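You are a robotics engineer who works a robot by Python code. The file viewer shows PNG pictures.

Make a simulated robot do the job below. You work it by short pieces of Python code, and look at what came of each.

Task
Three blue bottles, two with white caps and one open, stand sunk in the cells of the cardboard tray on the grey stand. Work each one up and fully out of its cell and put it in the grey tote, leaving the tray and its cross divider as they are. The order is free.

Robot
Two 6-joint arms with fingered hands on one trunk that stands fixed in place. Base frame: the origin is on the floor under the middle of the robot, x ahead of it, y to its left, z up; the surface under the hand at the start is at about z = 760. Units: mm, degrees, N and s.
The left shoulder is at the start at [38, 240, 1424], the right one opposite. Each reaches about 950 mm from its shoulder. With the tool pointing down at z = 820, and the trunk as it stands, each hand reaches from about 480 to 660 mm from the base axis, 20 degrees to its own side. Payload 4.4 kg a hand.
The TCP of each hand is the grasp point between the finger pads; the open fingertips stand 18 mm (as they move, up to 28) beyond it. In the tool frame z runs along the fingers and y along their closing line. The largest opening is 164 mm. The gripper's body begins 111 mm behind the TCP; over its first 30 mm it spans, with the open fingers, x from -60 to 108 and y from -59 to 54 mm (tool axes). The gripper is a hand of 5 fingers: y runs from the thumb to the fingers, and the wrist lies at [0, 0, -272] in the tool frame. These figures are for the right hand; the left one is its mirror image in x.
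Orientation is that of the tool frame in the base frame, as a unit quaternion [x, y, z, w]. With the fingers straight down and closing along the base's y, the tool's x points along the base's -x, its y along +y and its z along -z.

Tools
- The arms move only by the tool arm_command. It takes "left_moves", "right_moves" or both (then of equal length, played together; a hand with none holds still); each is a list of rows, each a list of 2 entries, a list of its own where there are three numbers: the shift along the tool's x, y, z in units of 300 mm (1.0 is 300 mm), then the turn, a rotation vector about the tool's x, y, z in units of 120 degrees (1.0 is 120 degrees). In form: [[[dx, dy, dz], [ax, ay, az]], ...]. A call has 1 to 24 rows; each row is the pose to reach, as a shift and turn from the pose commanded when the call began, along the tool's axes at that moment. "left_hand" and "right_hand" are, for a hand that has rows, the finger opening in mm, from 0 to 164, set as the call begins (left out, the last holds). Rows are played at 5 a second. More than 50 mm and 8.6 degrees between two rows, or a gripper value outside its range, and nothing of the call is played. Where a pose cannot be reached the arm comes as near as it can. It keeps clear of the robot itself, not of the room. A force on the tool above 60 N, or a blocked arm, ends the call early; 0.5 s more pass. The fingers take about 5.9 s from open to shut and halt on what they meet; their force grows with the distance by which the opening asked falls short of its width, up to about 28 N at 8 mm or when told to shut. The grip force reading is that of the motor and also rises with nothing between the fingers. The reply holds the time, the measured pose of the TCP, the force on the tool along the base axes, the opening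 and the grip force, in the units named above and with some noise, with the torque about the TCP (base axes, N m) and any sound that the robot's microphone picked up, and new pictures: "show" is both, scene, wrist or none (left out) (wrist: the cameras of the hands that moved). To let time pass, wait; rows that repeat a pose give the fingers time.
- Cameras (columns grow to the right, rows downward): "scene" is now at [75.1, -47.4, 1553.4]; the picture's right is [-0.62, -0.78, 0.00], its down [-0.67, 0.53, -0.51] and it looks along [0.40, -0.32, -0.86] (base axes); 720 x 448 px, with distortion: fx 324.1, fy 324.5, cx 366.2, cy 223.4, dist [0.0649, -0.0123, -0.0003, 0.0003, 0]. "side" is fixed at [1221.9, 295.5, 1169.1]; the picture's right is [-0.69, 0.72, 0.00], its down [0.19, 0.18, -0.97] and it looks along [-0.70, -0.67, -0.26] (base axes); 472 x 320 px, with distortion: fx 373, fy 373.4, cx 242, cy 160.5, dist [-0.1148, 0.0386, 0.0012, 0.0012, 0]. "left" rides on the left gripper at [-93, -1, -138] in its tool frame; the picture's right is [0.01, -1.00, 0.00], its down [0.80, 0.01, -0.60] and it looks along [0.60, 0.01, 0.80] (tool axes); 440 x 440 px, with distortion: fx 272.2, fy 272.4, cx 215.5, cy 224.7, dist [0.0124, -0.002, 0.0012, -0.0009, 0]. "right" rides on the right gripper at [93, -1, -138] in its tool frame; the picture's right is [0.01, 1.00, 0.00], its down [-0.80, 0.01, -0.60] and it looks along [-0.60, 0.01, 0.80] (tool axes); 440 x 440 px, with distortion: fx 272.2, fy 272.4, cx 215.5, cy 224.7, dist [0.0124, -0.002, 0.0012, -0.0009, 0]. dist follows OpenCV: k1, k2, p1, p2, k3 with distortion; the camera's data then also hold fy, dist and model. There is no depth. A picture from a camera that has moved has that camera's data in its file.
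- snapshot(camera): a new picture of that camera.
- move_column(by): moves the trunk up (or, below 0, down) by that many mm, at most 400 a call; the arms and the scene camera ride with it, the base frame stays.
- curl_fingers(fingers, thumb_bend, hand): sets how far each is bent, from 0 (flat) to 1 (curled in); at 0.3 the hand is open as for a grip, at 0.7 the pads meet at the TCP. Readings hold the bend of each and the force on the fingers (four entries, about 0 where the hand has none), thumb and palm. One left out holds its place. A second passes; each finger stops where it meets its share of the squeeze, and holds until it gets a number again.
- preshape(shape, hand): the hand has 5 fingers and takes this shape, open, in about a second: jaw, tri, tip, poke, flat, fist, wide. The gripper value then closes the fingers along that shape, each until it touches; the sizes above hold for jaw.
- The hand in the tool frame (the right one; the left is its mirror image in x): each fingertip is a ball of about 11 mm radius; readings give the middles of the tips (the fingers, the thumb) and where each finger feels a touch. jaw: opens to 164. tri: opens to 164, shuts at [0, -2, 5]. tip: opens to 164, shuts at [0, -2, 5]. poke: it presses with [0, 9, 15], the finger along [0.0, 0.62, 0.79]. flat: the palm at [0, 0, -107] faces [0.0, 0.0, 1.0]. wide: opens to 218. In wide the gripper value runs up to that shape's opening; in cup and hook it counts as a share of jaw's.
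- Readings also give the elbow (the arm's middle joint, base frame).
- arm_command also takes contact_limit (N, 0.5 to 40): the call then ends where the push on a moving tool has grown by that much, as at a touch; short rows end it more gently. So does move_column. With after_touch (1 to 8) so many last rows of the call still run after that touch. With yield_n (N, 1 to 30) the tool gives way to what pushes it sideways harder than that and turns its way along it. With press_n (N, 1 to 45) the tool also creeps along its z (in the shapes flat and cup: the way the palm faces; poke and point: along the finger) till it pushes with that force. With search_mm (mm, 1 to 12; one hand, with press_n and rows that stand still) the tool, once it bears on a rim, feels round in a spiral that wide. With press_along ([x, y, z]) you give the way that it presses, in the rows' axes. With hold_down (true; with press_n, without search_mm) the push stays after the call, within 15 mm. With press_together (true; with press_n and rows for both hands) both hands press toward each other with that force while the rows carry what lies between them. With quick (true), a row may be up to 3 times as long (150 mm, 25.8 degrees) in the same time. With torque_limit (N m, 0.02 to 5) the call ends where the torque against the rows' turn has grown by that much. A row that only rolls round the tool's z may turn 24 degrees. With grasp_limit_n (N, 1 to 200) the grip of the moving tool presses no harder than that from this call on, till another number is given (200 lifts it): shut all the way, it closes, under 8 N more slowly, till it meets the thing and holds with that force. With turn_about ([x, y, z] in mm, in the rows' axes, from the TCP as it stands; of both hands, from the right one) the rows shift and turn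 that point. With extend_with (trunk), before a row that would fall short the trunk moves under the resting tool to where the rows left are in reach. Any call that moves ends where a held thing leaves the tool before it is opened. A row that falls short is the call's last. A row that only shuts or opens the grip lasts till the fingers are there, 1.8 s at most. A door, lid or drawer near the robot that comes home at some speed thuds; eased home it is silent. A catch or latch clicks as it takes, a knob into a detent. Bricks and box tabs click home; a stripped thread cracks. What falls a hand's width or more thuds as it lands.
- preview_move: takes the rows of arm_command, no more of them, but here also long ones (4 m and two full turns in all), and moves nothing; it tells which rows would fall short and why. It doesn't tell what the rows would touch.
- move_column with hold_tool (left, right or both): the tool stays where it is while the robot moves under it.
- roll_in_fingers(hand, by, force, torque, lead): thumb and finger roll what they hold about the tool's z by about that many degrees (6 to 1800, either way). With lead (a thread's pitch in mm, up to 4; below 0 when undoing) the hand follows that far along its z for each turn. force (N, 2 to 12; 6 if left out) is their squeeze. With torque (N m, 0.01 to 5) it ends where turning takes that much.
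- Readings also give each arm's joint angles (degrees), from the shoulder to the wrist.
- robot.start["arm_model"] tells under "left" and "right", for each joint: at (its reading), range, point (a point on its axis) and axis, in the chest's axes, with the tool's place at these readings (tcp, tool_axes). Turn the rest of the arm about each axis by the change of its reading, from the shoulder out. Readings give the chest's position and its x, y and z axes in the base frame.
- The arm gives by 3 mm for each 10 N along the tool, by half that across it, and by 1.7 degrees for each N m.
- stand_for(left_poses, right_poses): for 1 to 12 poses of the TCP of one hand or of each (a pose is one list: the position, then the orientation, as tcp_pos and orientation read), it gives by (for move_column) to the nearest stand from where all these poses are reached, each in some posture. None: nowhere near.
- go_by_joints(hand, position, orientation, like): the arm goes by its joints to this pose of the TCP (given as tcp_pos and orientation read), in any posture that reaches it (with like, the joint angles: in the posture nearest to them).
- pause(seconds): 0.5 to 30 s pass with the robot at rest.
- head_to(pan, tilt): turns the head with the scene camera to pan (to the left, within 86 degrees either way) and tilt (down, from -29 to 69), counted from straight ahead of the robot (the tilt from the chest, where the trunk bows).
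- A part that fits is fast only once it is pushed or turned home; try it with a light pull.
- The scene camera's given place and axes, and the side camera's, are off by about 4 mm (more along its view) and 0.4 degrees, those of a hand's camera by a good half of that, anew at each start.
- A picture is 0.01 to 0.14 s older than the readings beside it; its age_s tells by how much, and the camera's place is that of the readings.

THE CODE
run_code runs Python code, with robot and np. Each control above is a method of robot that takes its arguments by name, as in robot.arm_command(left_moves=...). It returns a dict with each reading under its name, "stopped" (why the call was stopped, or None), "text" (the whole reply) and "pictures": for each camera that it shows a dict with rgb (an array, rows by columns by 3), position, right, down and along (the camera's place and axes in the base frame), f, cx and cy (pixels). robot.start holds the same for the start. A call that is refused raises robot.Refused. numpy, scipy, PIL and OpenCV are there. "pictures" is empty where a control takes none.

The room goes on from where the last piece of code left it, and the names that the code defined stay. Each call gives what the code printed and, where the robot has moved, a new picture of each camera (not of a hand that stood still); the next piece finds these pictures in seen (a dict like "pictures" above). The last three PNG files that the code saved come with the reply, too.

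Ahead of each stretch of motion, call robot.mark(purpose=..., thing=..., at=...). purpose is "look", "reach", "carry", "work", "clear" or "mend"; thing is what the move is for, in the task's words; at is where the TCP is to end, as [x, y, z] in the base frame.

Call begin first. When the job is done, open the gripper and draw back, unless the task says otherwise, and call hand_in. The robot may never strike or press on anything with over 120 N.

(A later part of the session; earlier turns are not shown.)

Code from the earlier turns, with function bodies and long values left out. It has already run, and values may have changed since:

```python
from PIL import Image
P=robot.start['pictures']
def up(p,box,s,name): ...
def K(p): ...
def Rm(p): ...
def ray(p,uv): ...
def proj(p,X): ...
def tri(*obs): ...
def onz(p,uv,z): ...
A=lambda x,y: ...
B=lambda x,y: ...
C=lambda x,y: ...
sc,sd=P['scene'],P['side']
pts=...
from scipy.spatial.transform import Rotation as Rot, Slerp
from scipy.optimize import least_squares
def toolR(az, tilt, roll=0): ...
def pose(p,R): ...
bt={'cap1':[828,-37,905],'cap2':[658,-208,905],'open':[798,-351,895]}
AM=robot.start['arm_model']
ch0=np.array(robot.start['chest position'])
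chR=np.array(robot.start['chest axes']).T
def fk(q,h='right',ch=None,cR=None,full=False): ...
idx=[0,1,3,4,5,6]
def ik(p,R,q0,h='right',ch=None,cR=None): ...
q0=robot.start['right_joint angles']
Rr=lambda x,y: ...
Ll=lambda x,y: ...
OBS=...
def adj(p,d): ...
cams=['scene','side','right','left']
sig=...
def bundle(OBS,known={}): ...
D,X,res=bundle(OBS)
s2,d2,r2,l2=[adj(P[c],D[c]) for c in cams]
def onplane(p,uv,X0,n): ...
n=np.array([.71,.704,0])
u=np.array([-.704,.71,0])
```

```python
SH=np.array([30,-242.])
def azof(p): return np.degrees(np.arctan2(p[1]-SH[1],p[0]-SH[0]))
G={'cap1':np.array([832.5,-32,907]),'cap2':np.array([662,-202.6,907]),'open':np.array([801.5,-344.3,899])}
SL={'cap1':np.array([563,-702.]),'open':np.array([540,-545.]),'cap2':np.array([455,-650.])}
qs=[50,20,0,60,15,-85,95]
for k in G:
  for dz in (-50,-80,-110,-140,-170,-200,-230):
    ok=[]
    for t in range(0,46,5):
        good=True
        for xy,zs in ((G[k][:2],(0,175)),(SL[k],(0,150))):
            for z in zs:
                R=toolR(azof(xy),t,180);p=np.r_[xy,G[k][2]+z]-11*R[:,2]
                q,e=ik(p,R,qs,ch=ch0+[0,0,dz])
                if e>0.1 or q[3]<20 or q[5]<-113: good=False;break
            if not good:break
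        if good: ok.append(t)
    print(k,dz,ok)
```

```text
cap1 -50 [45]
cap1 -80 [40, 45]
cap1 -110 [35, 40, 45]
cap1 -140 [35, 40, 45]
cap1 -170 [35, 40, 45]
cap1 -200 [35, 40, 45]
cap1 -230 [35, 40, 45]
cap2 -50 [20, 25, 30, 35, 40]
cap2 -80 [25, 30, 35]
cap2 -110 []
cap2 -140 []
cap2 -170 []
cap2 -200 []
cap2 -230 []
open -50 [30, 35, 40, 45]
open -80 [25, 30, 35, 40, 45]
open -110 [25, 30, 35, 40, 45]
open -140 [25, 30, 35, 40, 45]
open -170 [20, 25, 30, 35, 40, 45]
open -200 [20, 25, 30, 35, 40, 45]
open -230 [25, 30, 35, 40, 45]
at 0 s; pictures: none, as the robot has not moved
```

```python
TC=np.array([507,-613.]);e1=np.array([.993,.12]);e2=np.array([.12,-.993])
SL={'cap1':TC+60*e1+85*e2,'cap2':TC-62*e1+95*e2,'open':TC+45*e1-60*e2}
print(SL)
for k,dz,ts in (('cap2',0,(15,20,25)),('cap2',-40,(10,15,20)),('cap2',-70,(10,15,20,25)),('open',-140,(22,25)),('open',-160,(22,25)),('cap1',-140,(33,35)),('cap1',-160,(33,35))):
    for t in ts:
        print(k,dz,t)
        for xy,zs in ((G[k][:2],(0,175)),(SL[k],(0,150))):
            for z in zs:
                R=toolR(azof(xy),t,180);p=np.r_[xy,G[k][2]+z]-11*R[:,2]
                print('    ',ik(p,R,qs,ch=ch0+[0,0,dz]))
```

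```text
{'cap1': array([ 576.78, -690.2 ]), 'cap2': array([ 456.83, -714.78]), 'open': array([ 544.48, -548.02])}
cap2 0 15
     (array([ 36.7,   5.7,   0. ,  65.6,   6.8, -85.7,  94.8]), 0.0)
     (array([  45.8,   10.4,    0. ,   80.9,   12.4, -109.6,   98.8]), 0.0)
     (array([ 11.5,  55.6,   0. ,  62.5,  47.2, -72. , 120.3]), 0.0)
     (array([ 10.3,  71.5,   0. ,  76.2,  60.8, -83.4, 128. ]), 0.0)
cap2 0 20
     (array([ 32.3,   4.9,   0. ,  71.6,   5.3, -82.5,  94.5]), 0.0)
     (array([  41.9,    9.8,    0. ,   87. ,   10.9, -107. ,   98.6]), 0.0)
     (array([  6.9,  55.7,   0. ,  68.9,  44.2, -67.9, 125.4]), 0.0)
     (array([  4.9,  73.5,   0. ,  82.4,  59.6, -77.7, 133.3]), 0.0)
cap2 0 25
     (array([ 28.2,   4. ,   0. ,  76.6,   3.9, -78.5,  94. ]), 0.0)
     (array([  38.2,    8.9,    0. ,   92.3,    9.2, -103.7,   98.2]), 0.0)
     (array([  2.9,  55.4,   0. ,  74.2,  39.9, -63.9, 130.3]), 0.0)
     (array([  0. ,  75.2,   0. ,  87.9,  56.7, -72.3, 138.9]), 0.0)
cap2 -40 10
     (array([ 42.3,   7.2,   0. ,  63.6,   9. , -94.1,  95.5]), 0.0)
     (array([  53. ,   12.5,    0. ,   74.6,   15.7, -115. ,   99.7]), 4.1)
     (array([ 15.8,  58.8,   0. ,  60.1,  51.6, -79.9, 117.7]), 0.0)
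     (array([ 17.4,  72.7,   0. ,  70.6,  63.4, -92. , 123.7]), 0.0)
cap2 -40 15
     (array([ 37.8,   6.5,   0. ,  70.7,   7.6, -91.9,  95.4]), 0.0)
     (array([  49.1,   11.9,    0. ,   82.1,   14.4, -114. ,  100.1]), 0.0)
     (array([ 10.4,  59.7,   0. ,  67.6,  50.4, -75.6, 122.9]), 0.0)
     (array([ 11.2,  75.6,   0. ,  77.7,  64.6, -85.8, 129. ]), 0.0)
cap2 -40 20
     (array([ 33.6,   5.6,   0. ,  76.7,   6.1, -88.7,  95.1]), 0.0)
     (array([  45.4,   11.4,    0. ,   88.3,   12.9, -111.6,  100. ]), 0.0)
     (array([  5.8,  60.2,   0. ,  73.9,  47.7, -71.3, 128. ]), 0.0)
     (array([  5.3,  78.5,   0. ,  83.9,  64.3, -79.3, 134.4]), 0.0)
cap2 -70 10
     (array([ 43.4,   7.9,   0. ,  66.9,   9.8, -98.5,  96.1]), 0.0)
     (array([  56. ,   13.8,    0. ,   72.3,   17.7, -115. ,  100. ]), 18.3)
     (array([ 15.4,  61.6,   0. ,  63.3,  54. , -82.6, 119.4]), 0.0)
     (array([ 19. ,  75.1,   0. ,  71.1,  65.3, -94.4, 124.1]), 0.0)
cap2 -70 15
     (array([ 39. ,   7.2,   0. ,  73.9,   8.3, -96.2,  96. ]), 0.0)
     (array([  51.7,   13.3,    0. ,   81.4,   16.4, -115. ,  100.8]), 9.8)
     (array([ 10. ,  62.8,   0. ,  70.7,  53.1, -78. , 124.6]), 0.0)
     (array([ 12.3,  78.5,   0. ,  78.2,  67.2, -87.7, 129.4]), 0.0)
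cap2 -70 20
     (array([ 34.9,   6.4,   0. ,  79.8,   6.8, -93.1,  95.7]), 0.0)
     (array([  48.3,   12.6,    0. ,   88.7,   14.6, -114.7,  101.1]), 0.0)
     (array([  5.3,  63.7,   0. ,  76.9,  50.7, -73.5, 129.7]), 0.0)
     (array([  5.8,  82.1,   0. ,  84.5,  67.7, -80.4, 134.8]), 0.0)
cap2 -70 25
     (array([ 30.9,   5.4,   0. ,  84.8,   5.3, -89.3,  95.2]), 0.0)
     (array([  44.7,   12. ,    0. ,   94.4,   13. , -111.9,  100.9]), 0.0)
     (array([  1.1,  64.1,   0. ,  82.1,  46.8, -69.1, 134.8]), 0.0)
     (array([ -0.5,  85.8,   0. ,  90.2,  66.7, -73. , 140.9]), 0.0)
open -140 22
     (array([ 63.9,  21.6,   0. ,  28.3,  17.4, -71.3,  94.7]), 0.0)
     (array([ 73.2,  26.5,   0. ,  37.8,  18.9, -90.7,  96.1]), 0.0)
     (array([ 16.2,  52.2,   0. ,  94.3,  40.2, -90.5, 127. ]), 0.0)
     (array([  26.9,   64.9,    0. ,   97.9,   54.2, -102.6,  131.7]), 0.0)
open -140 25
     (array([ 58.6,  21.5,   0. ,  38.2,  16.8, -72.7,  96.6]), 0.0)
     (array([ 68.9,  26.6,   0. ,  46.1,  19.2, -91.4,  97.8]), 0.0)
     (array([ 14. ,  52.4,   0. ,  97.1,  38.4, -88.1, 128.6]), 0.0)
     (array([ 24.3,  66.3,   0. , 101.1,  53.6, -99.6, 133.8]), 0.0)
open -160 22
     (array([ 63.8,  22.2,   0. ,  31.7,  17.5, -74.7,  95.3]), 0.0)
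     (array([ 75.3,  27. ,   0. ,  36.8,  18.9, -91.8,  95.8]), 0.0)
     (array([ 17.2,  54.1,   0. ,  95.4,  42.2, -92.3, 127.9]), 0.0)
     (array([  28.9,   66.1,    0. ,   97.6,   55.6, -104.4,  131.8]), 0.0)
open -160 25
     (array([ 59. ,  22.1,   0. ,  40.7,  17. , -75.6,  97. ]), 0.0)
     (array([ 70.9,  27.2,   0. ,  45.4,  19.3, -92.7,  97.6]), 0.0)
     (array([ 14.9,  54.4,   0. ,  98.2,  40.5, -89.8, 129.6]), 0.0)
     (array([  26.3,   67.6,    0. ,  100.8,   55.2, -101.2,  133.9]), 0.0)
cap1 -140 33
     (array([ 71.2,  -0.4,   0. ,  22. ,   9.4, -56. ,  92.6]), 0.0)
     (array([ 78.3,   3.4,   0. ,  37.7,  12.3, -78.6,  94.6]), 0.0)
     (array([ 17.4,  57.7,   0. ,  77.2,  37.4, -72.1, 125. ]), 0.0)
     (array([ 25.2,  69.8,   0. ,  82.2,  48.1, -84.9, 126.4]), 0.0)
cap1 -140 35
     (array([ 66.7,  -0.8,   0. ,  30. ,   7.7, -57.7,  93. ]), 0.0)
     (array([ 75.3,   3. ,   0. ,  42.9,  11.3, -78.9,  95. ]), 0.0)
     (array([ 15.8,  57.7,   0. ,  79.1,  36. , -70.4, 126.7]), 0.0)
     (array([ 23.1,  70.5,   0. ,  84.4,  47.7, -82.8, 128.3]), 0.0)
cap1 -160 33
     (array([ 70.2,  -0.2,   0. ,  27.3,   9.1, -60.4,  93. ]), 0.0)
     (array([ 80.2,   4. ,   0. ,  37. ,  13. , -79.8,  94.7]), 0.0)
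     (array([ 18. ,  59.5,   0. ,  78.5,  39. , -73.9, 125.5]), 0.0)
     (array([ 27. ,  70.9,   0. ,  82. ,  49.1, -86.7, 126. ]), 0.0)
cap1 -160 35
     (array([ 66.5,  -0.6,   0. ,  33.7,   7.7, -61.3,  93.3]), 0.0)
     (array([ 77.2,   3.6,   0. ,  42.5,  12. , -80.3,  95.1]), 0.0)
     (array([ 16.3,  59.6,   0. ,  80.4,  37.7, -72.2, 127.2]), 0.0)
     (array([ 24.8,  71.8,   0. ,  84.3,  48.8, -84.5, 127.9]), 0.0)
at 0 s; pictures: none, as the robot has not moved
```

```python
last=robot.start
def cur(h='right',r=None):
    r=r or last
    return np.array(r[h+'_tcp_pos'],float),Rot.from_quat(r[h+'_orientation']).as_matrix()
def rows(poses,h='right'):
    p0,R0=cur(h)
    return [[list(map(float,R0.T@(p-p0)/300)),list(map(float,np.degrees(Rot.from_matrix(R0.T@R).as_rotvec())/120))] for p,R in poses]
def steps(poses,h='right'):
    L=[cur(h)]+list(poses)
    return max(np.linalg.norm(a[0]-b[0]) for a,b in zip(L,L[1:])),max(np.degrees(Rot.from_matrix(a[1].T@b[1]).magnitude()) for a,b in zip(L,L[1:]))
def ease(s): return s*s*(3-2*s)
def bez(cp,s):
    cp=[np.array(c,float) for c in cp]
    while len(cp)>1: cp=[a+(b-a)*s for a,b in zip(cp,cp[1:])]
    return cp[0]
def rep(r,h='right'):
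    print('stopped:',r['stopped'],'t',r['clock'])
    for k in ('tcp_pos','orientation','wrist_force','ft_torque','grip_width','grasp_force','finger forces','fingertips','joint angles'): print(' ',k,r.get(h+'_'+k))
    print('  chest',r.get('chest position'))
    print({k:v for k,v in r.items() if k not in robot.start and k not in('pictures',)})
Rg=toolR(4,15,180); pg=G['cap2']-11*Rg[:,2]; pre=pg-65*Rg[:,2]
p0,R0=cur(); l0,L0=cur('left')
N=24
w=np.array([.45,.8]+[1]*20+[.8,.45]);S=np.cumsum(w)/w.sum()
RP=[(bez([p0,[600,-260,1055],pre],ease(i/N)),toolR(4*s,15*min(1,s*1.3),180*s)) for i,s in zip(range(1,N+1),S)]
lp=np.array([600,230,1070.])
LP=[(l0+(lp-l0)*ease(min(1,i/14)),toolR(0,12*ease(min(1,i/14)),0)) for i in range(1,N+1)]
print(pre,steps(RP),steps(LP,'left'))
print(ik(*LP[-1],robot.start['left_joint angles'],'left'))
print(robot.preview_move(right_moves=rows(RP),left_moves=rows(LP,'left'))['text'])
```

```text
[ 642.38 -203.97  980.41] (np.float64(19.685916028396097), np.float64(7.875774910152466)) (np.float64(21.298728368057645), np.float64(1.2769679300291554))
(array([  37.3,   11.9,    0. ,   92. ,   13.5, -115. ,  101.8]), 4.4)
left hand would fall short: row 2, 3, 4, 5, 6, 7, 8, 9, 10, 11, 12, 13, 14, 15, 16, 17, 18, 19, 20, 21, 22, 23, 24 (row 2: joint 5 at its end (1 is at the shoulder); short by 9.0 mm and 0.0 degrees; the last pose is in reach with the trunk moved by 50.0 mm; with extend_with the robot looks for a place from which the rows are in reach)
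left fingertips at the last pose, as now bent (base frame): [[641.0, 324.0, 1074.0], [612.0, 324.0, 1068.0], [585.0, 324.0, 1062.0], [557.0, 324.0, 1056.0], [598.0, 134.0, 1069.0]]
right fingertips at the last pose, as now bent (base frame): [[690.0, -292.0, 987.0], [662.0, -294.0, 979.0], [635.0, -296.0, 972.0], [607.0, -298.0, 965.0], [635.0, -107.0, 978.0]]
at 0 s; pictures: scene, side
```

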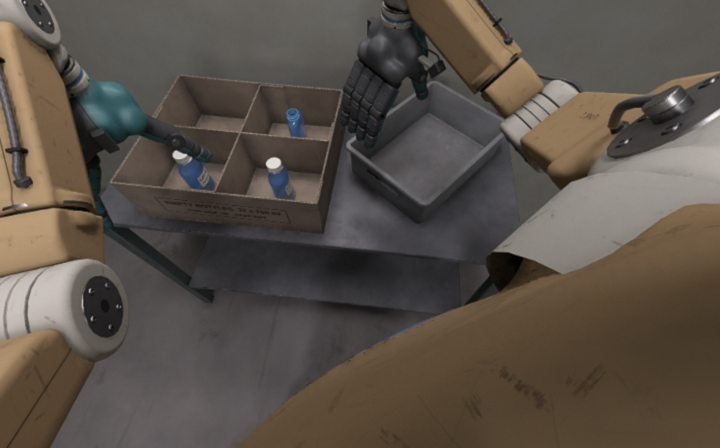

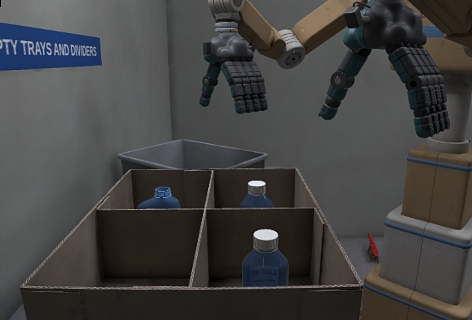

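```python
lp=np.array([600,240,1030.])
LP=[]
for i in range(1,N+1):
    s=min(1,i/14); o=1-(1-s)**2
    p=l0+(lp-l0)*ease(s); p[2]=l0[2]+(lp[2]-l0[2])*(1-(1-s)**4)
    LP.append((p,toolR(0,15*o,0)))
print(steps(LP,'left'))
print(robot.preview_move(right_moves=rows(RP),left_moves=rows(LP,'left'))['text'])
```

```text
(np.float64(22.442927591672866), np.float64(2.0695011776978602))
every row is in reach
left fingertips at the last pose, as now bent (base frame): [[640.0, 334.0, 1037.0], [612.0, 334.0, 1029.0], [585.0, 334.0, 1022.0], [557.0, 334.0, 1014.0], [598.0, 144.0, 1029.0]]
right fingertips at the last pose, as now bent (base frame): [[690.0, -292.0, 987.0], [662.0, -294.0, 979.0], [635.0, -296.0, 972.0], [607.0, -298.0, 965.0], [635.0, -107.0, 978.0]]
at 0 s; pictures: scene, side
```

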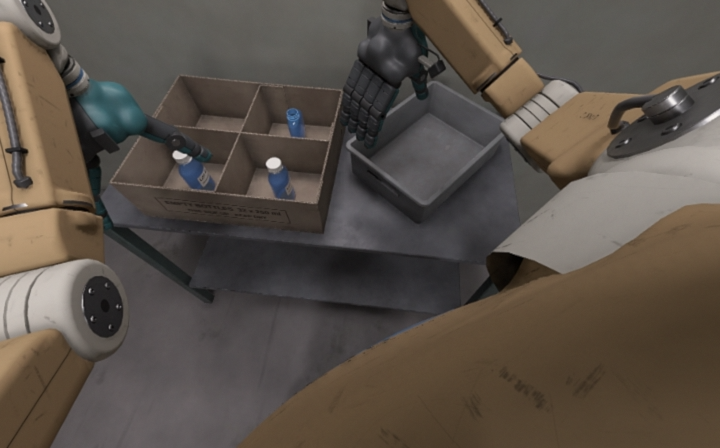

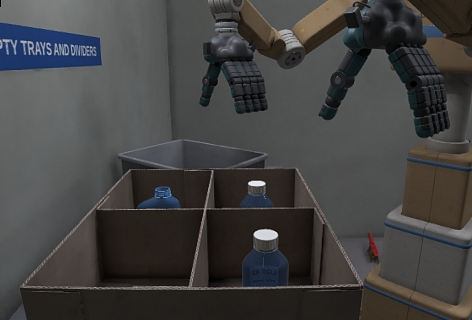

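```python
robot.mark(purpose='reach',thing='near blue bottle with white cap',at=[float(x) for x in pg])
last=robot.arm_command(right_moves=rows(RP),left_moves=rows(LP,'left'),right_hand=72,show='both')
rep(last);print(last['left_tcp_pos'])
up(last['pictures']['right'],(0,0,440,440),2,'a.png')
```

```text
stopped: None t 6.1
  tcp_pos [639.6, -202.9, 983.1]
  orientation [0.991, 0.035, 0.128, -0.003]
  wrist_force [0.1, -0.1, -0.2]
  ft_torque [0.0, 0.03, -0.02]
  grip_width 71.6
  grasp_force 0.0
  finger forces [0.0, 0.1, 0.0, 0.0, 0.1, 0.0]
  fingertips [[42.8, 46.8, 5.5], [13.5, 46.9, 6.8], [-14.7, 47.7, 6.0], [-42.7, 47.0, 6.5], [0.6, -49.8, 2.9]]
  joint angles [35.0, 6.2, 0.0, 81.1, 7.1, -99.3, 95.4]
  chest [10.5, 1.4, 1413.7]
{"left joints allow a turn about the tool's z of": [270.0, -70.0], "right joints allow a turn about the tool's z of": [70.0, -260.0]}
[596.9, 241.3, 1031.6]
at 6 s; pictures: scene, right, left, side, a.png
```

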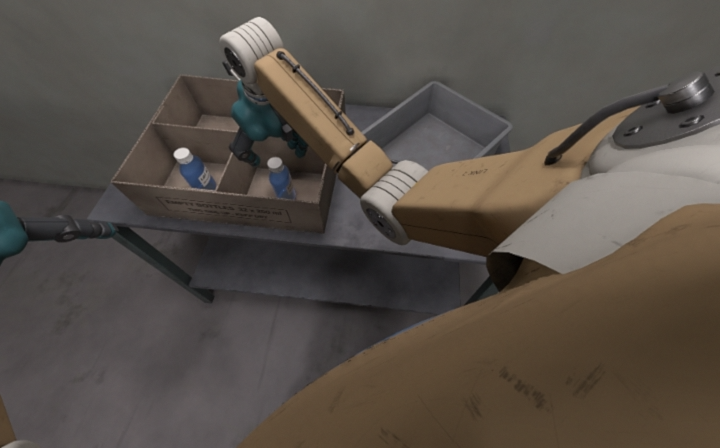

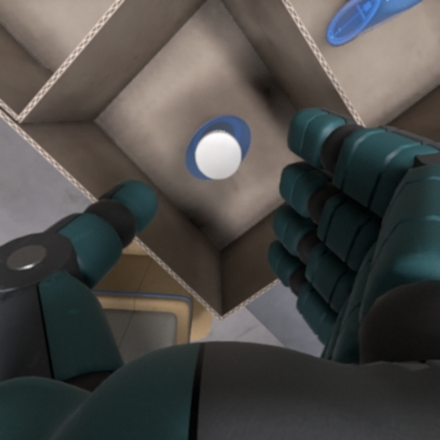

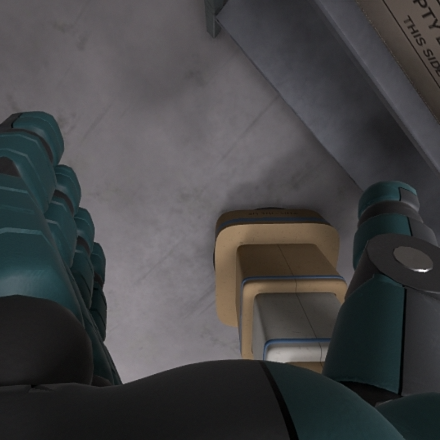

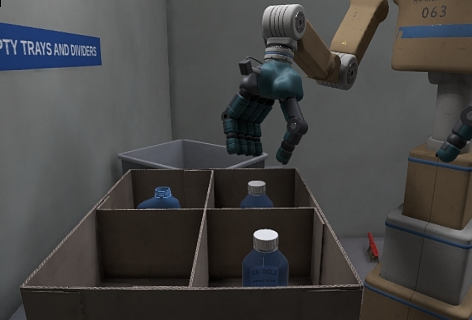

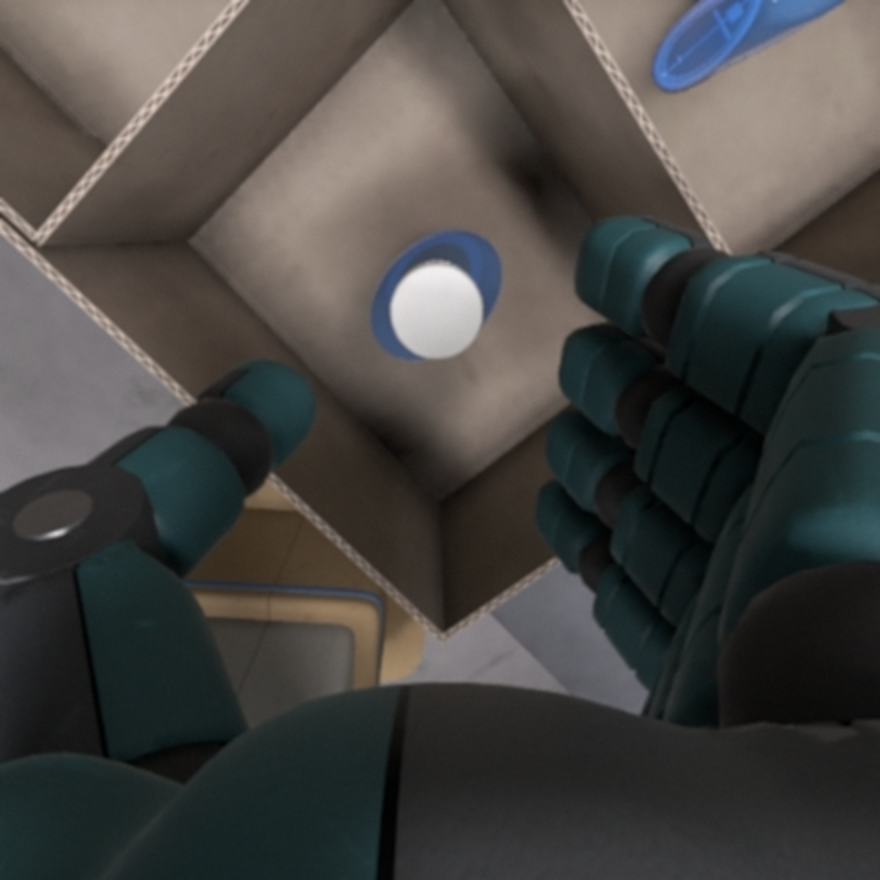

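```python
Q1=last['pictures']
def tips(r=None):
    r=r or last;p,R=cur('right',r);return p+np.array(r['right_fingertips'])@R.T
H=lambda x,y:(x/2-.5,y/2-.5)
OBS+=[('right',Q1['right'],'cap2',H(437,311.5)),('right',Q1['right'],'nearR',H(444,637)),('right',Q1['right'],'dN',H(37,240))]
D,X,res=bundle(OBS);print(D);[print(k,v) for k,v in X.items()];print(np.abs(res).max())
def overlay(p,c,box,s,name,P3,rad=None):
    from PIL import ImageDraw
    q=adj(p,D[c]);im=Image.fromarray(np.array(p['rgb'],dtype=np.uint8)).crop(box);im=im.resize((im.width*s,im.height*s),Image.BICUBIC);d=ImageDraw.Draw(im)
    for x in P3:
        uv=(proj(q,x)[0]+.5-box[:2])*s;r=3 if rad is None else rad*q['f']/((x-q['position'])@q['along'])*s
        d.ellipse([uv[0]-r,uv[1]-r,uv[0]+r,uv[1]+r],outline=(255,60,60))
    im.save(name)
T=tips();print(T)
overlay(Q1['right'],'right',(90,90,350,320),4,'a.png',T,11)
overlay(Q1['side'],'side',(205,110,325,210),9,'b.png',T,11)
overlay(Q1['scene'],'scene',(215,105,325,205),9,'c.png',T,11)
print(onz(Q1['right'],H(437,311.5),918))
```

```text
{'scene': array([-3.78,  1.27, -1.21,  0.29,  0.36, -0.1 ]), 'side': array([-0.01, -0.76,  1.87,  0.21,  0.05, -0.17]), 'right': array([-0.76,  1.55,  2.41,  0.16,  0.03, -0.12]), 'left': array([-1.73,  1.66,  3.76,  0.13,  0.11,  0.03])}
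cap1 [832.9  -30.77 918.61]
cap2 [ 662.86 -202.34  917.47]
cross [ 817.63 -187.    910.75]
dF [ 959.18 -326.03  911.35]
dN [676.67 -47.21 910.45]
dR [ 644.96 -359.14  909.16]
farL [1137.81 -155.38  913.25]
farR [ 785.17 -508.61  912.08]
nearL [850.27 133.97 913.21]
nearR [ 495.63 -220.31  910.  ]
open [ 802.33 -342.92  907.33]
0.6931282553411791
[[ 685.57 -246.57  988.79]
 [ 657.64 -248.66  980.09]
 [ 630.29 -251.4   973.71]
 [ 603.35 -252.62  966.11]
 [ 637.42 -153.14  980.3 ]]
Traceback (most recent call last):
  File "code11", line 17, in <module>
    overlay(Q1['side'],'side',(205,110,325,210),9,'b.png',T,11)
            ~~^^^^^^^^
KeyError: 'side'
at 6 s; pictures: a.png
```

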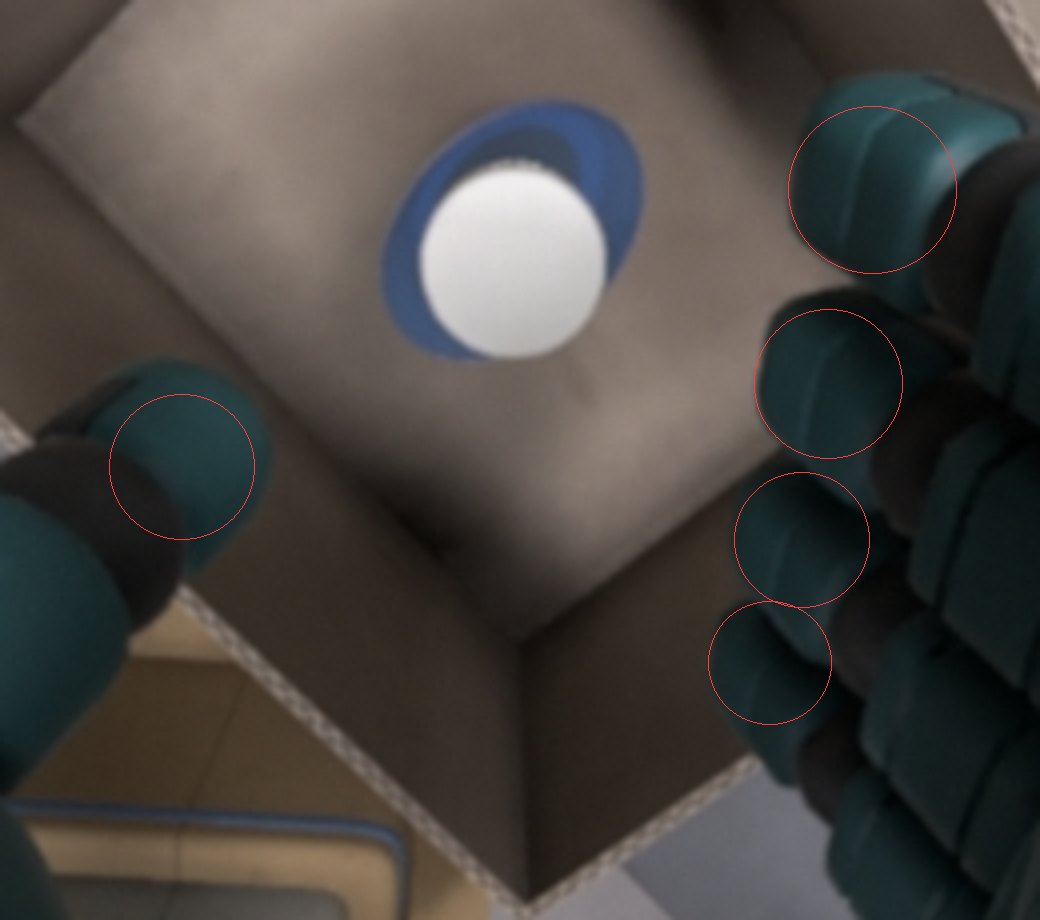

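```python
Q1=dict(Q1);Q1['side']=robot.snapshot(camera='side')['pictures']['side']
overlay(Q1['side'],'side',(205,110,325,210),9,'b.png',T,11)
overlay(Q1['scene'],'scene',(215,105,325,205),9,'c.png',T,11)
print(onz(Q1['right'],H(437,311.5),918))
```

```text
[ 665.8 -203.   918. ]
at 6 s; pictures: b.png, c.png
```

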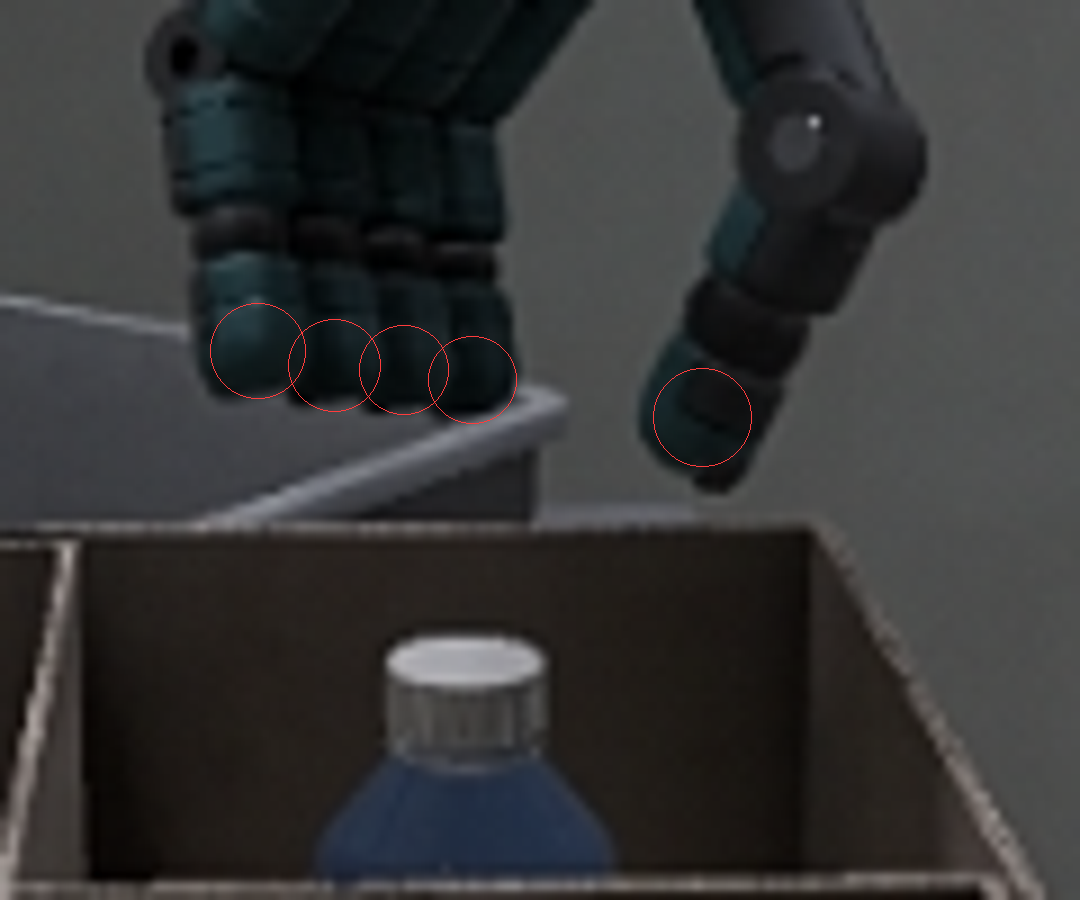

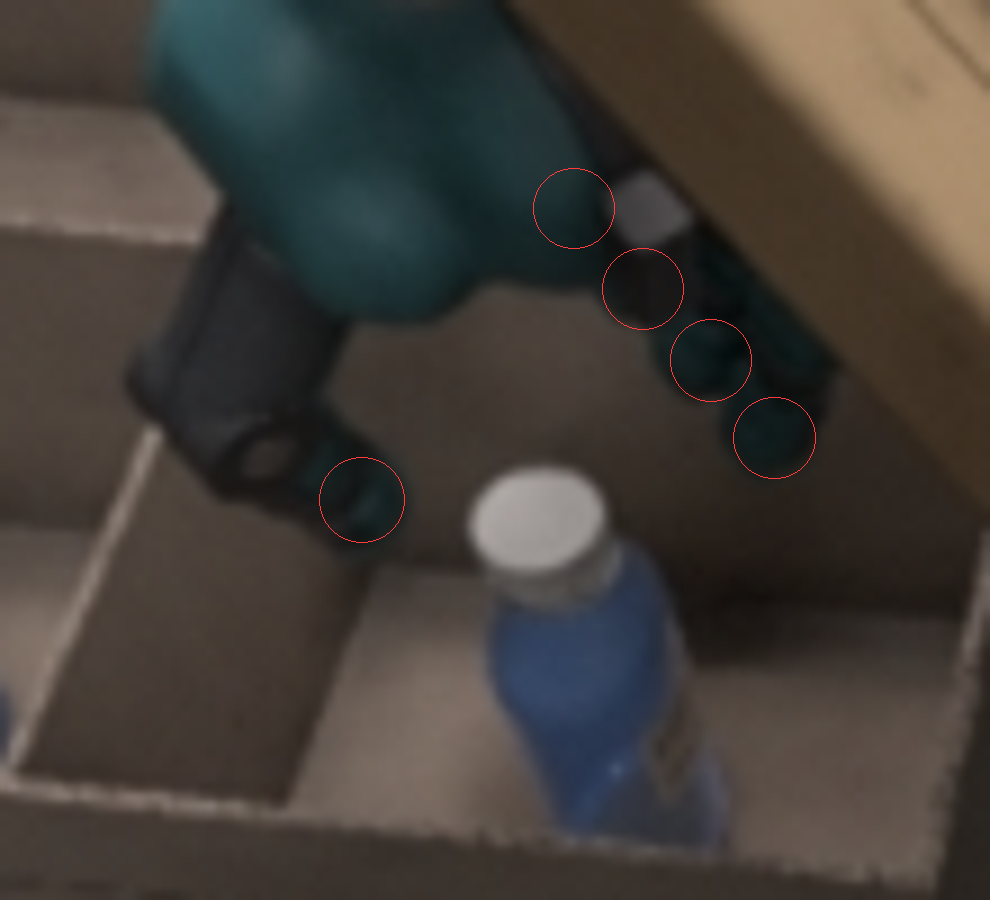

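```python
def line(p1,R1,n,h='right',start=None):
    p0,R0=start or cur(h);sl=Slerp([0,1],Rot.from_matrix([R0,R1]))
    return [(p0+(np.array(p1)-p0)*ease(i/n),sl(ease(i/n)).as_matrix()) for i in range(1,n+1)]
def go(poses,**kw):
    global last
    last=robot.arm_command(right_moves=rows(poses),**kw);rep(last);return last
def grip(w,n=1,**kw):
    global last
    last=robot.arm_command(right_moves=[[[0,0,0],[0,0,0]]]*n,right_hand=w,**kw);rep(last);return last
pg=np.array([662,-202.4,907.5])-3.5*Rg[:,2]
robot.mark(purpose='reach',thing='near blue bottle with white cap',at=[float(x) for x in pg])
go(line(pg,Rg,6),right_hand=56,show='wrist')
up(last['pictures']['right'],(90,90,350,320),4,'a.png')
print(pg,cur()[0]-pg)
if last['stopped'] is None and np.linalg.norm(cur()[0]-pg)<3:
    grip(0,1,grasp_limit_n=16,show='wrist')
    up(last['pictures']['right'],(90,90,350,320),4,'b.png')
    print(last['text'])
up(robot.snapshot(camera='side')['pictures']['side'],(205,130,325,230),9,'c.png')
```

```text
stopped: None t 7.6
  tcp_pos [663.4, -202.1, 910.4]
  orientation [0.991, 0.035, 0.13, -0.006]
  wrist_force [0.7, 0.3, -0.7]
  ft_torque [0.0, -0.05, 0.0]
  grip_width 55.8
  grasp_force 0.0
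  finger forces [0.0, 0.1, 0.1, 0.0, 0.0, 0.0]
  fingertips [[42.9, 38.5, 5.7], [13.9, 39.6, 5.5], [-13.9, 37.8, 5.9], [-43.2, 39.4, 5.9], [0.3, -42.6, 2.7]]
  joint angles [36.0, 5.6, 0.0, 66.4, 6.8, -85.4, 94.2]
  chest [11.0, 1.3, 1413.7]
{"right joints allow a turn about the tool's z of": [70.0, -260.0]}
[ 661.1  -202.46  910.88] [ 2.3   0.36 -0.48]
stopped: None t 11.3
  tcp_pos [663.0, -202.2, 910.5]
  orientation [0.991, 0.035, 0.13, -0.006]
  wrist_force [-0.1, -0.2, -0.7]
  ft_torque [-0.06, 0.02, -0.03]
  grip_width 27.8
  grasp_force 15.3
  finger forces [0.0, 0.2, 14.3, 0.0, 14.2, 0.1]
  fingertips [[43.9, 19.6, 5.9], [14.0, 18.7, 6.7], [-13.8, 19.5, 7.2], [-44.0, 19.8, 6.8], [-0.1, -34.1, 3.3]]
  joint angles [35.9, 5.6, 0.0, 66.6, 6.7, -85.5, 94.3]
  chest [10.8, 1.3, 1413.7]
{'left_mean force': [-0.02, -0.08, 0.0], 'right_mean force': [0.04, -0.07, 0.35], 'right_touch': [None, None, [-11.2, 11.9, 6.9], None, [0.2, -22.5, 3.1]], "right joints allow a turn about the tool's z of": [70.0, -260.0]}
clock: 11.3
left_tcp_pos: [597.1, 241.1, 1031.5]
left_orientation: [0.0, 0.991, -0.002, 0.131]
left_wrist_force: [0.2, -0.6, 0.6]
left_mean force: [-0.02, -0.08, 0.0]
left_ft_torque: [0.0, -0.03, -0.03]
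left_grip_width: 164.0
left_grasp_force: 0.0
left_shape: jaw
left_bend: [0.3, 0.3]
left_finger forces: [0.0, 0.1, 0.0, 0.0, 0.1, 0.0]
left_fingertips: [[-43.0, 92.6, 6.0], [-14.0, 93.0, 6.7], [13.4, 93.6, 5.7], [43.1, 92.9, 6.0], [0.4, -97.0, 3.1]]
left_joint angles: [31.0, 11.4, 0.0, 96.1, 12.0, -110.1, 100.4]
left_elbow: [239.5, 293.1, 1133.8]
right_tcp_pos: [663.0, -202.2, 910.5]
right_orientation: [0.991, 0.035, 0.13, -0.006]
right_wrist_force: [-0.1, -0.2, -0.7]
right_mean force: [0.04, -0.07, 0.35]
right_ft_torque: [-0.06, 0.02, -0.03]
right_grip_width: 27.8
right_grasp_force: 15.3
right_shape: jaw
right_bend: [0.66, 0.6]
right_finger forces: [0.0, 0.2, 14.3, 0.0, 14.2, 0.1]
right_fingertips: [[43.9, 19.6, 5.9], [14.0, 18.7, 6.7], [-13.8, 19.5, 7.2], [-44.0, 19.8, 6.8], [-0.1, -34.1, 3.3]]
right_touch: [-, -, [-11.2, 11.9, 6.9], -, [0.2, -22.5, 3.1]]
right_joint angles: [35.9, 5.6, 0.0, 66.6, 6.7, -85.5, 94.3]
right_elbow: [259.8, -249.6, 1147.0]
right joints allow a turn about the tool's z of: [70.0, -260.0]
trunk travel left (down, up): [-667.0, 75.0]
chest position: [10.8, 1.3, 1413.7]
chest axes: [[1.0, 0.0, -0.0082], [0.0, 1.0, -0.0003], [0.0082, 0.0003, 1.0]]
head pan, tilt: [-38.5, 58.6]
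at 11 s; pictures: scene, right, side, a.png, b.png, c.png
```

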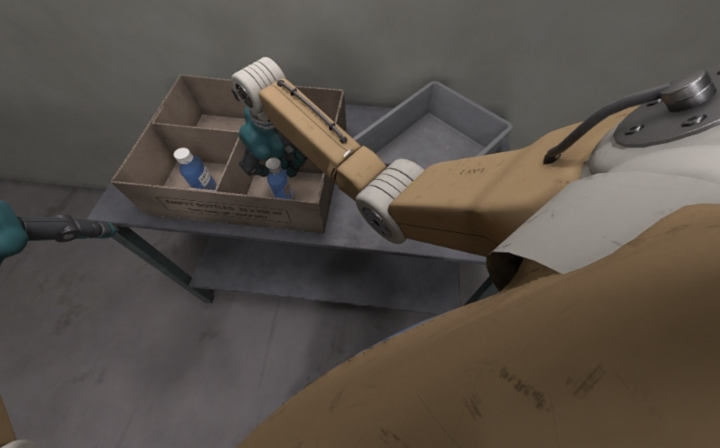

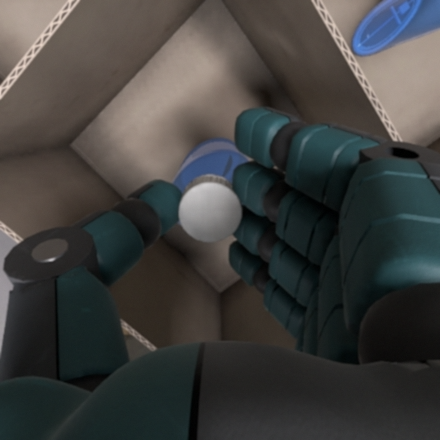

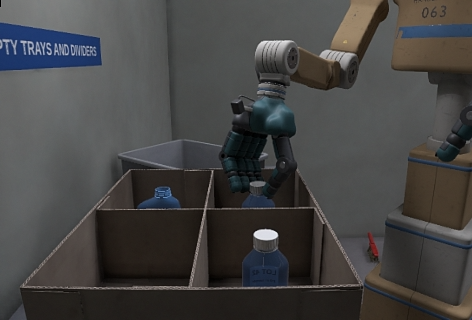

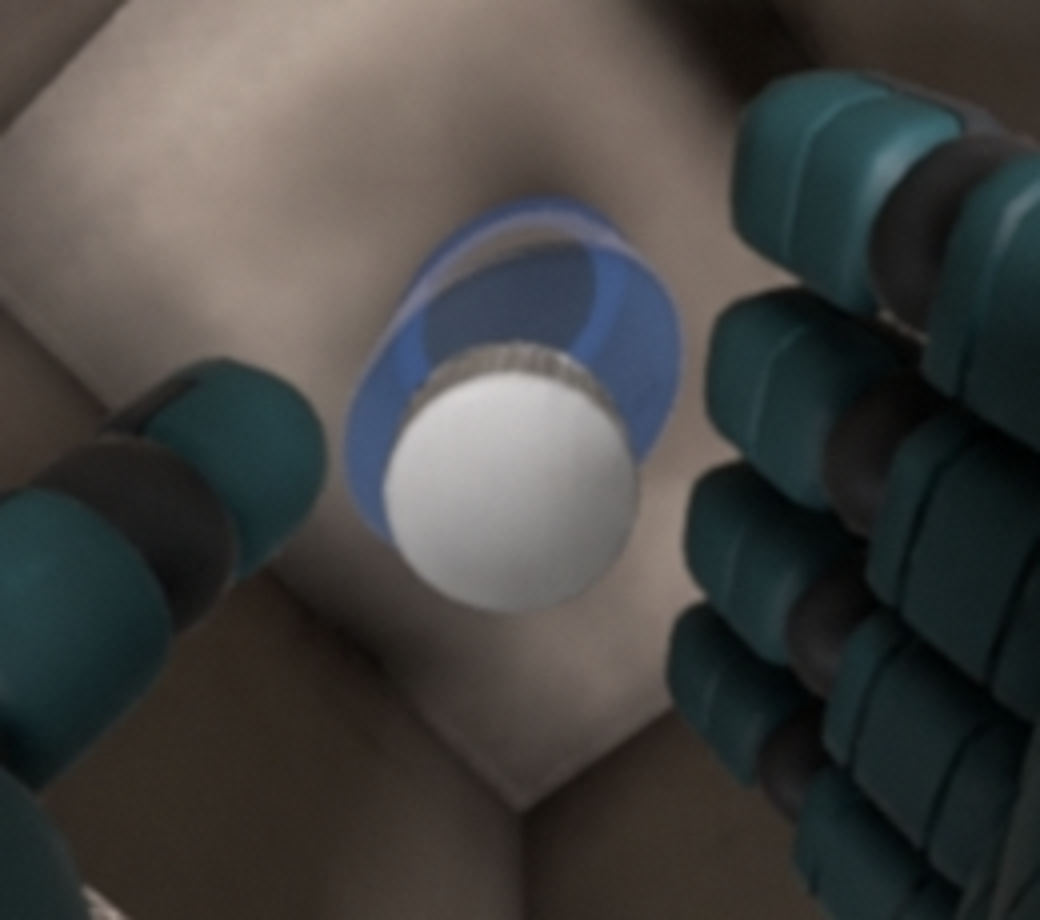

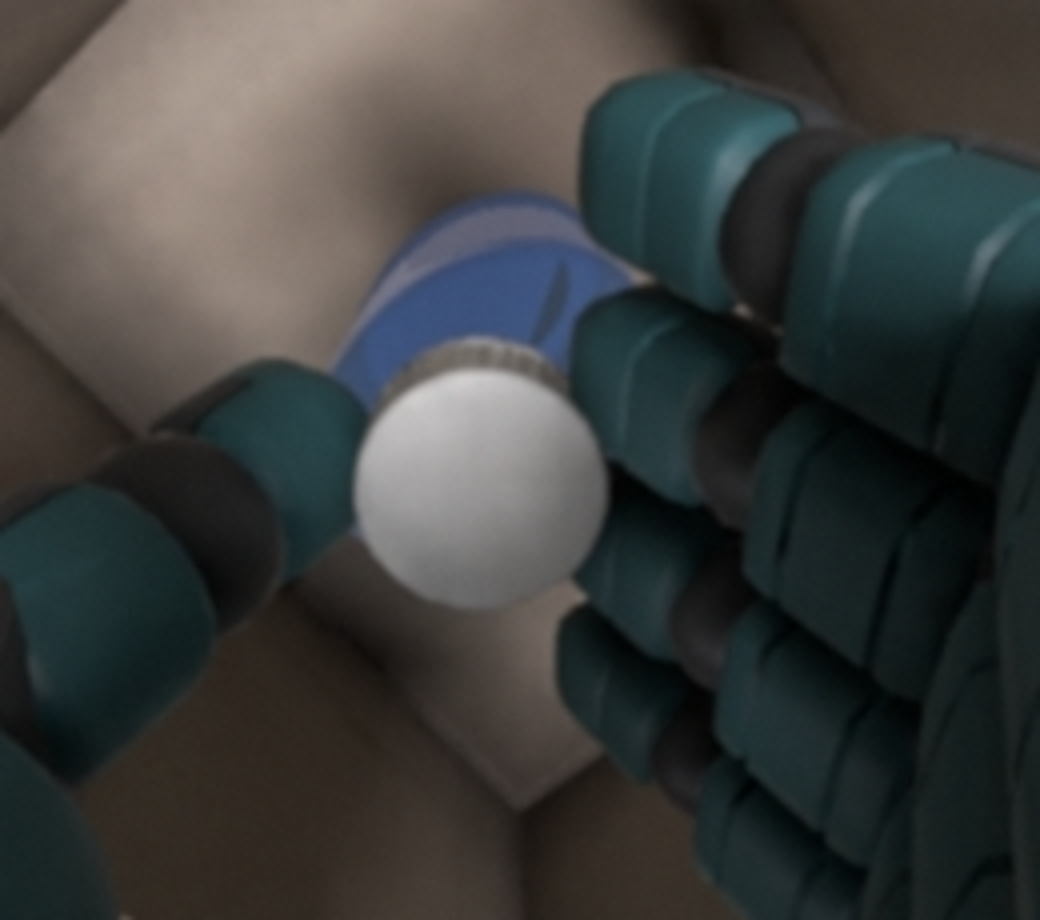

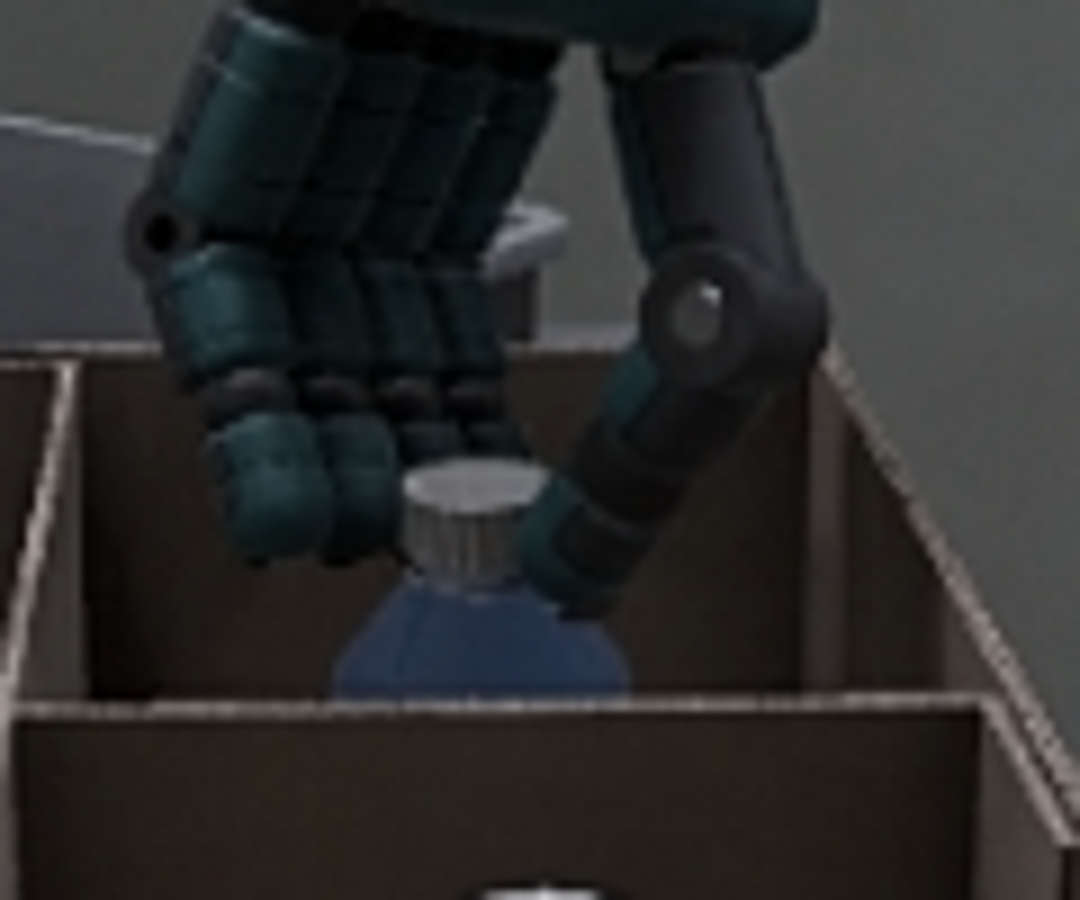

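```python
pG,RG=cur();zG=pG[2]
slot=np.r_[SL['cap2'],zG]
robot.mark(purpose='carry',thing='near blue bottle with white cap',at=[float(x) for x in slot])
go(line(pG+[0,0,180],RG,9),show='wrist')
print(last.get('right_touch'))
up(last['pictures']['right'],(90,90,350,320),4,'a.png')
S1=robot.snapshot(camera='side')['pictures']['side']
up(S1,(195,80,335,220),7,'c.png')
```

```text
stopped: None t 13.5
  tcp_pos [660.8, -201.8, 1089.6]
  orientation [0.991, 0.034, 0.131, -0.006]
  wrist_force [0.2, 0.0, 0.3]
  ft_torque [0.01, 0.0, -0.02]
  grip_width 28.2
  grasp_force 11.4
  finger forces [0.0, 3.8, 8.5, 0.0, 11.4, 0.1]
  fingertips [[42.9, 19.2, 6.0], [14.5, 19.2, 6.2], [-13.7, 18.7, 5.9], [-42.9, 19.2, 6.7], [-0.1, -34.1, 3.3]]
  joint angles [44.8, 10.4, 0.0, 83.2, 12.5, -110.4, 98.6]
  chest [10.1, -0.1, 1414.3]
{'right_touch': [None, [11.6, 9.3, 4.8], [-10.0, 10.9, 6.6], None, [0.1, -23.0, 3.3]], "right joints allow a turn about the tool's z of": [70.0, -270.0]}
[None, [11.6, 9.3, 4.8], [-10.0, 10.9, 6.6], None, [0.1, -23.0, 3.3]]
at 13 s; pictures: scene, right, side, a.png, c.png
```

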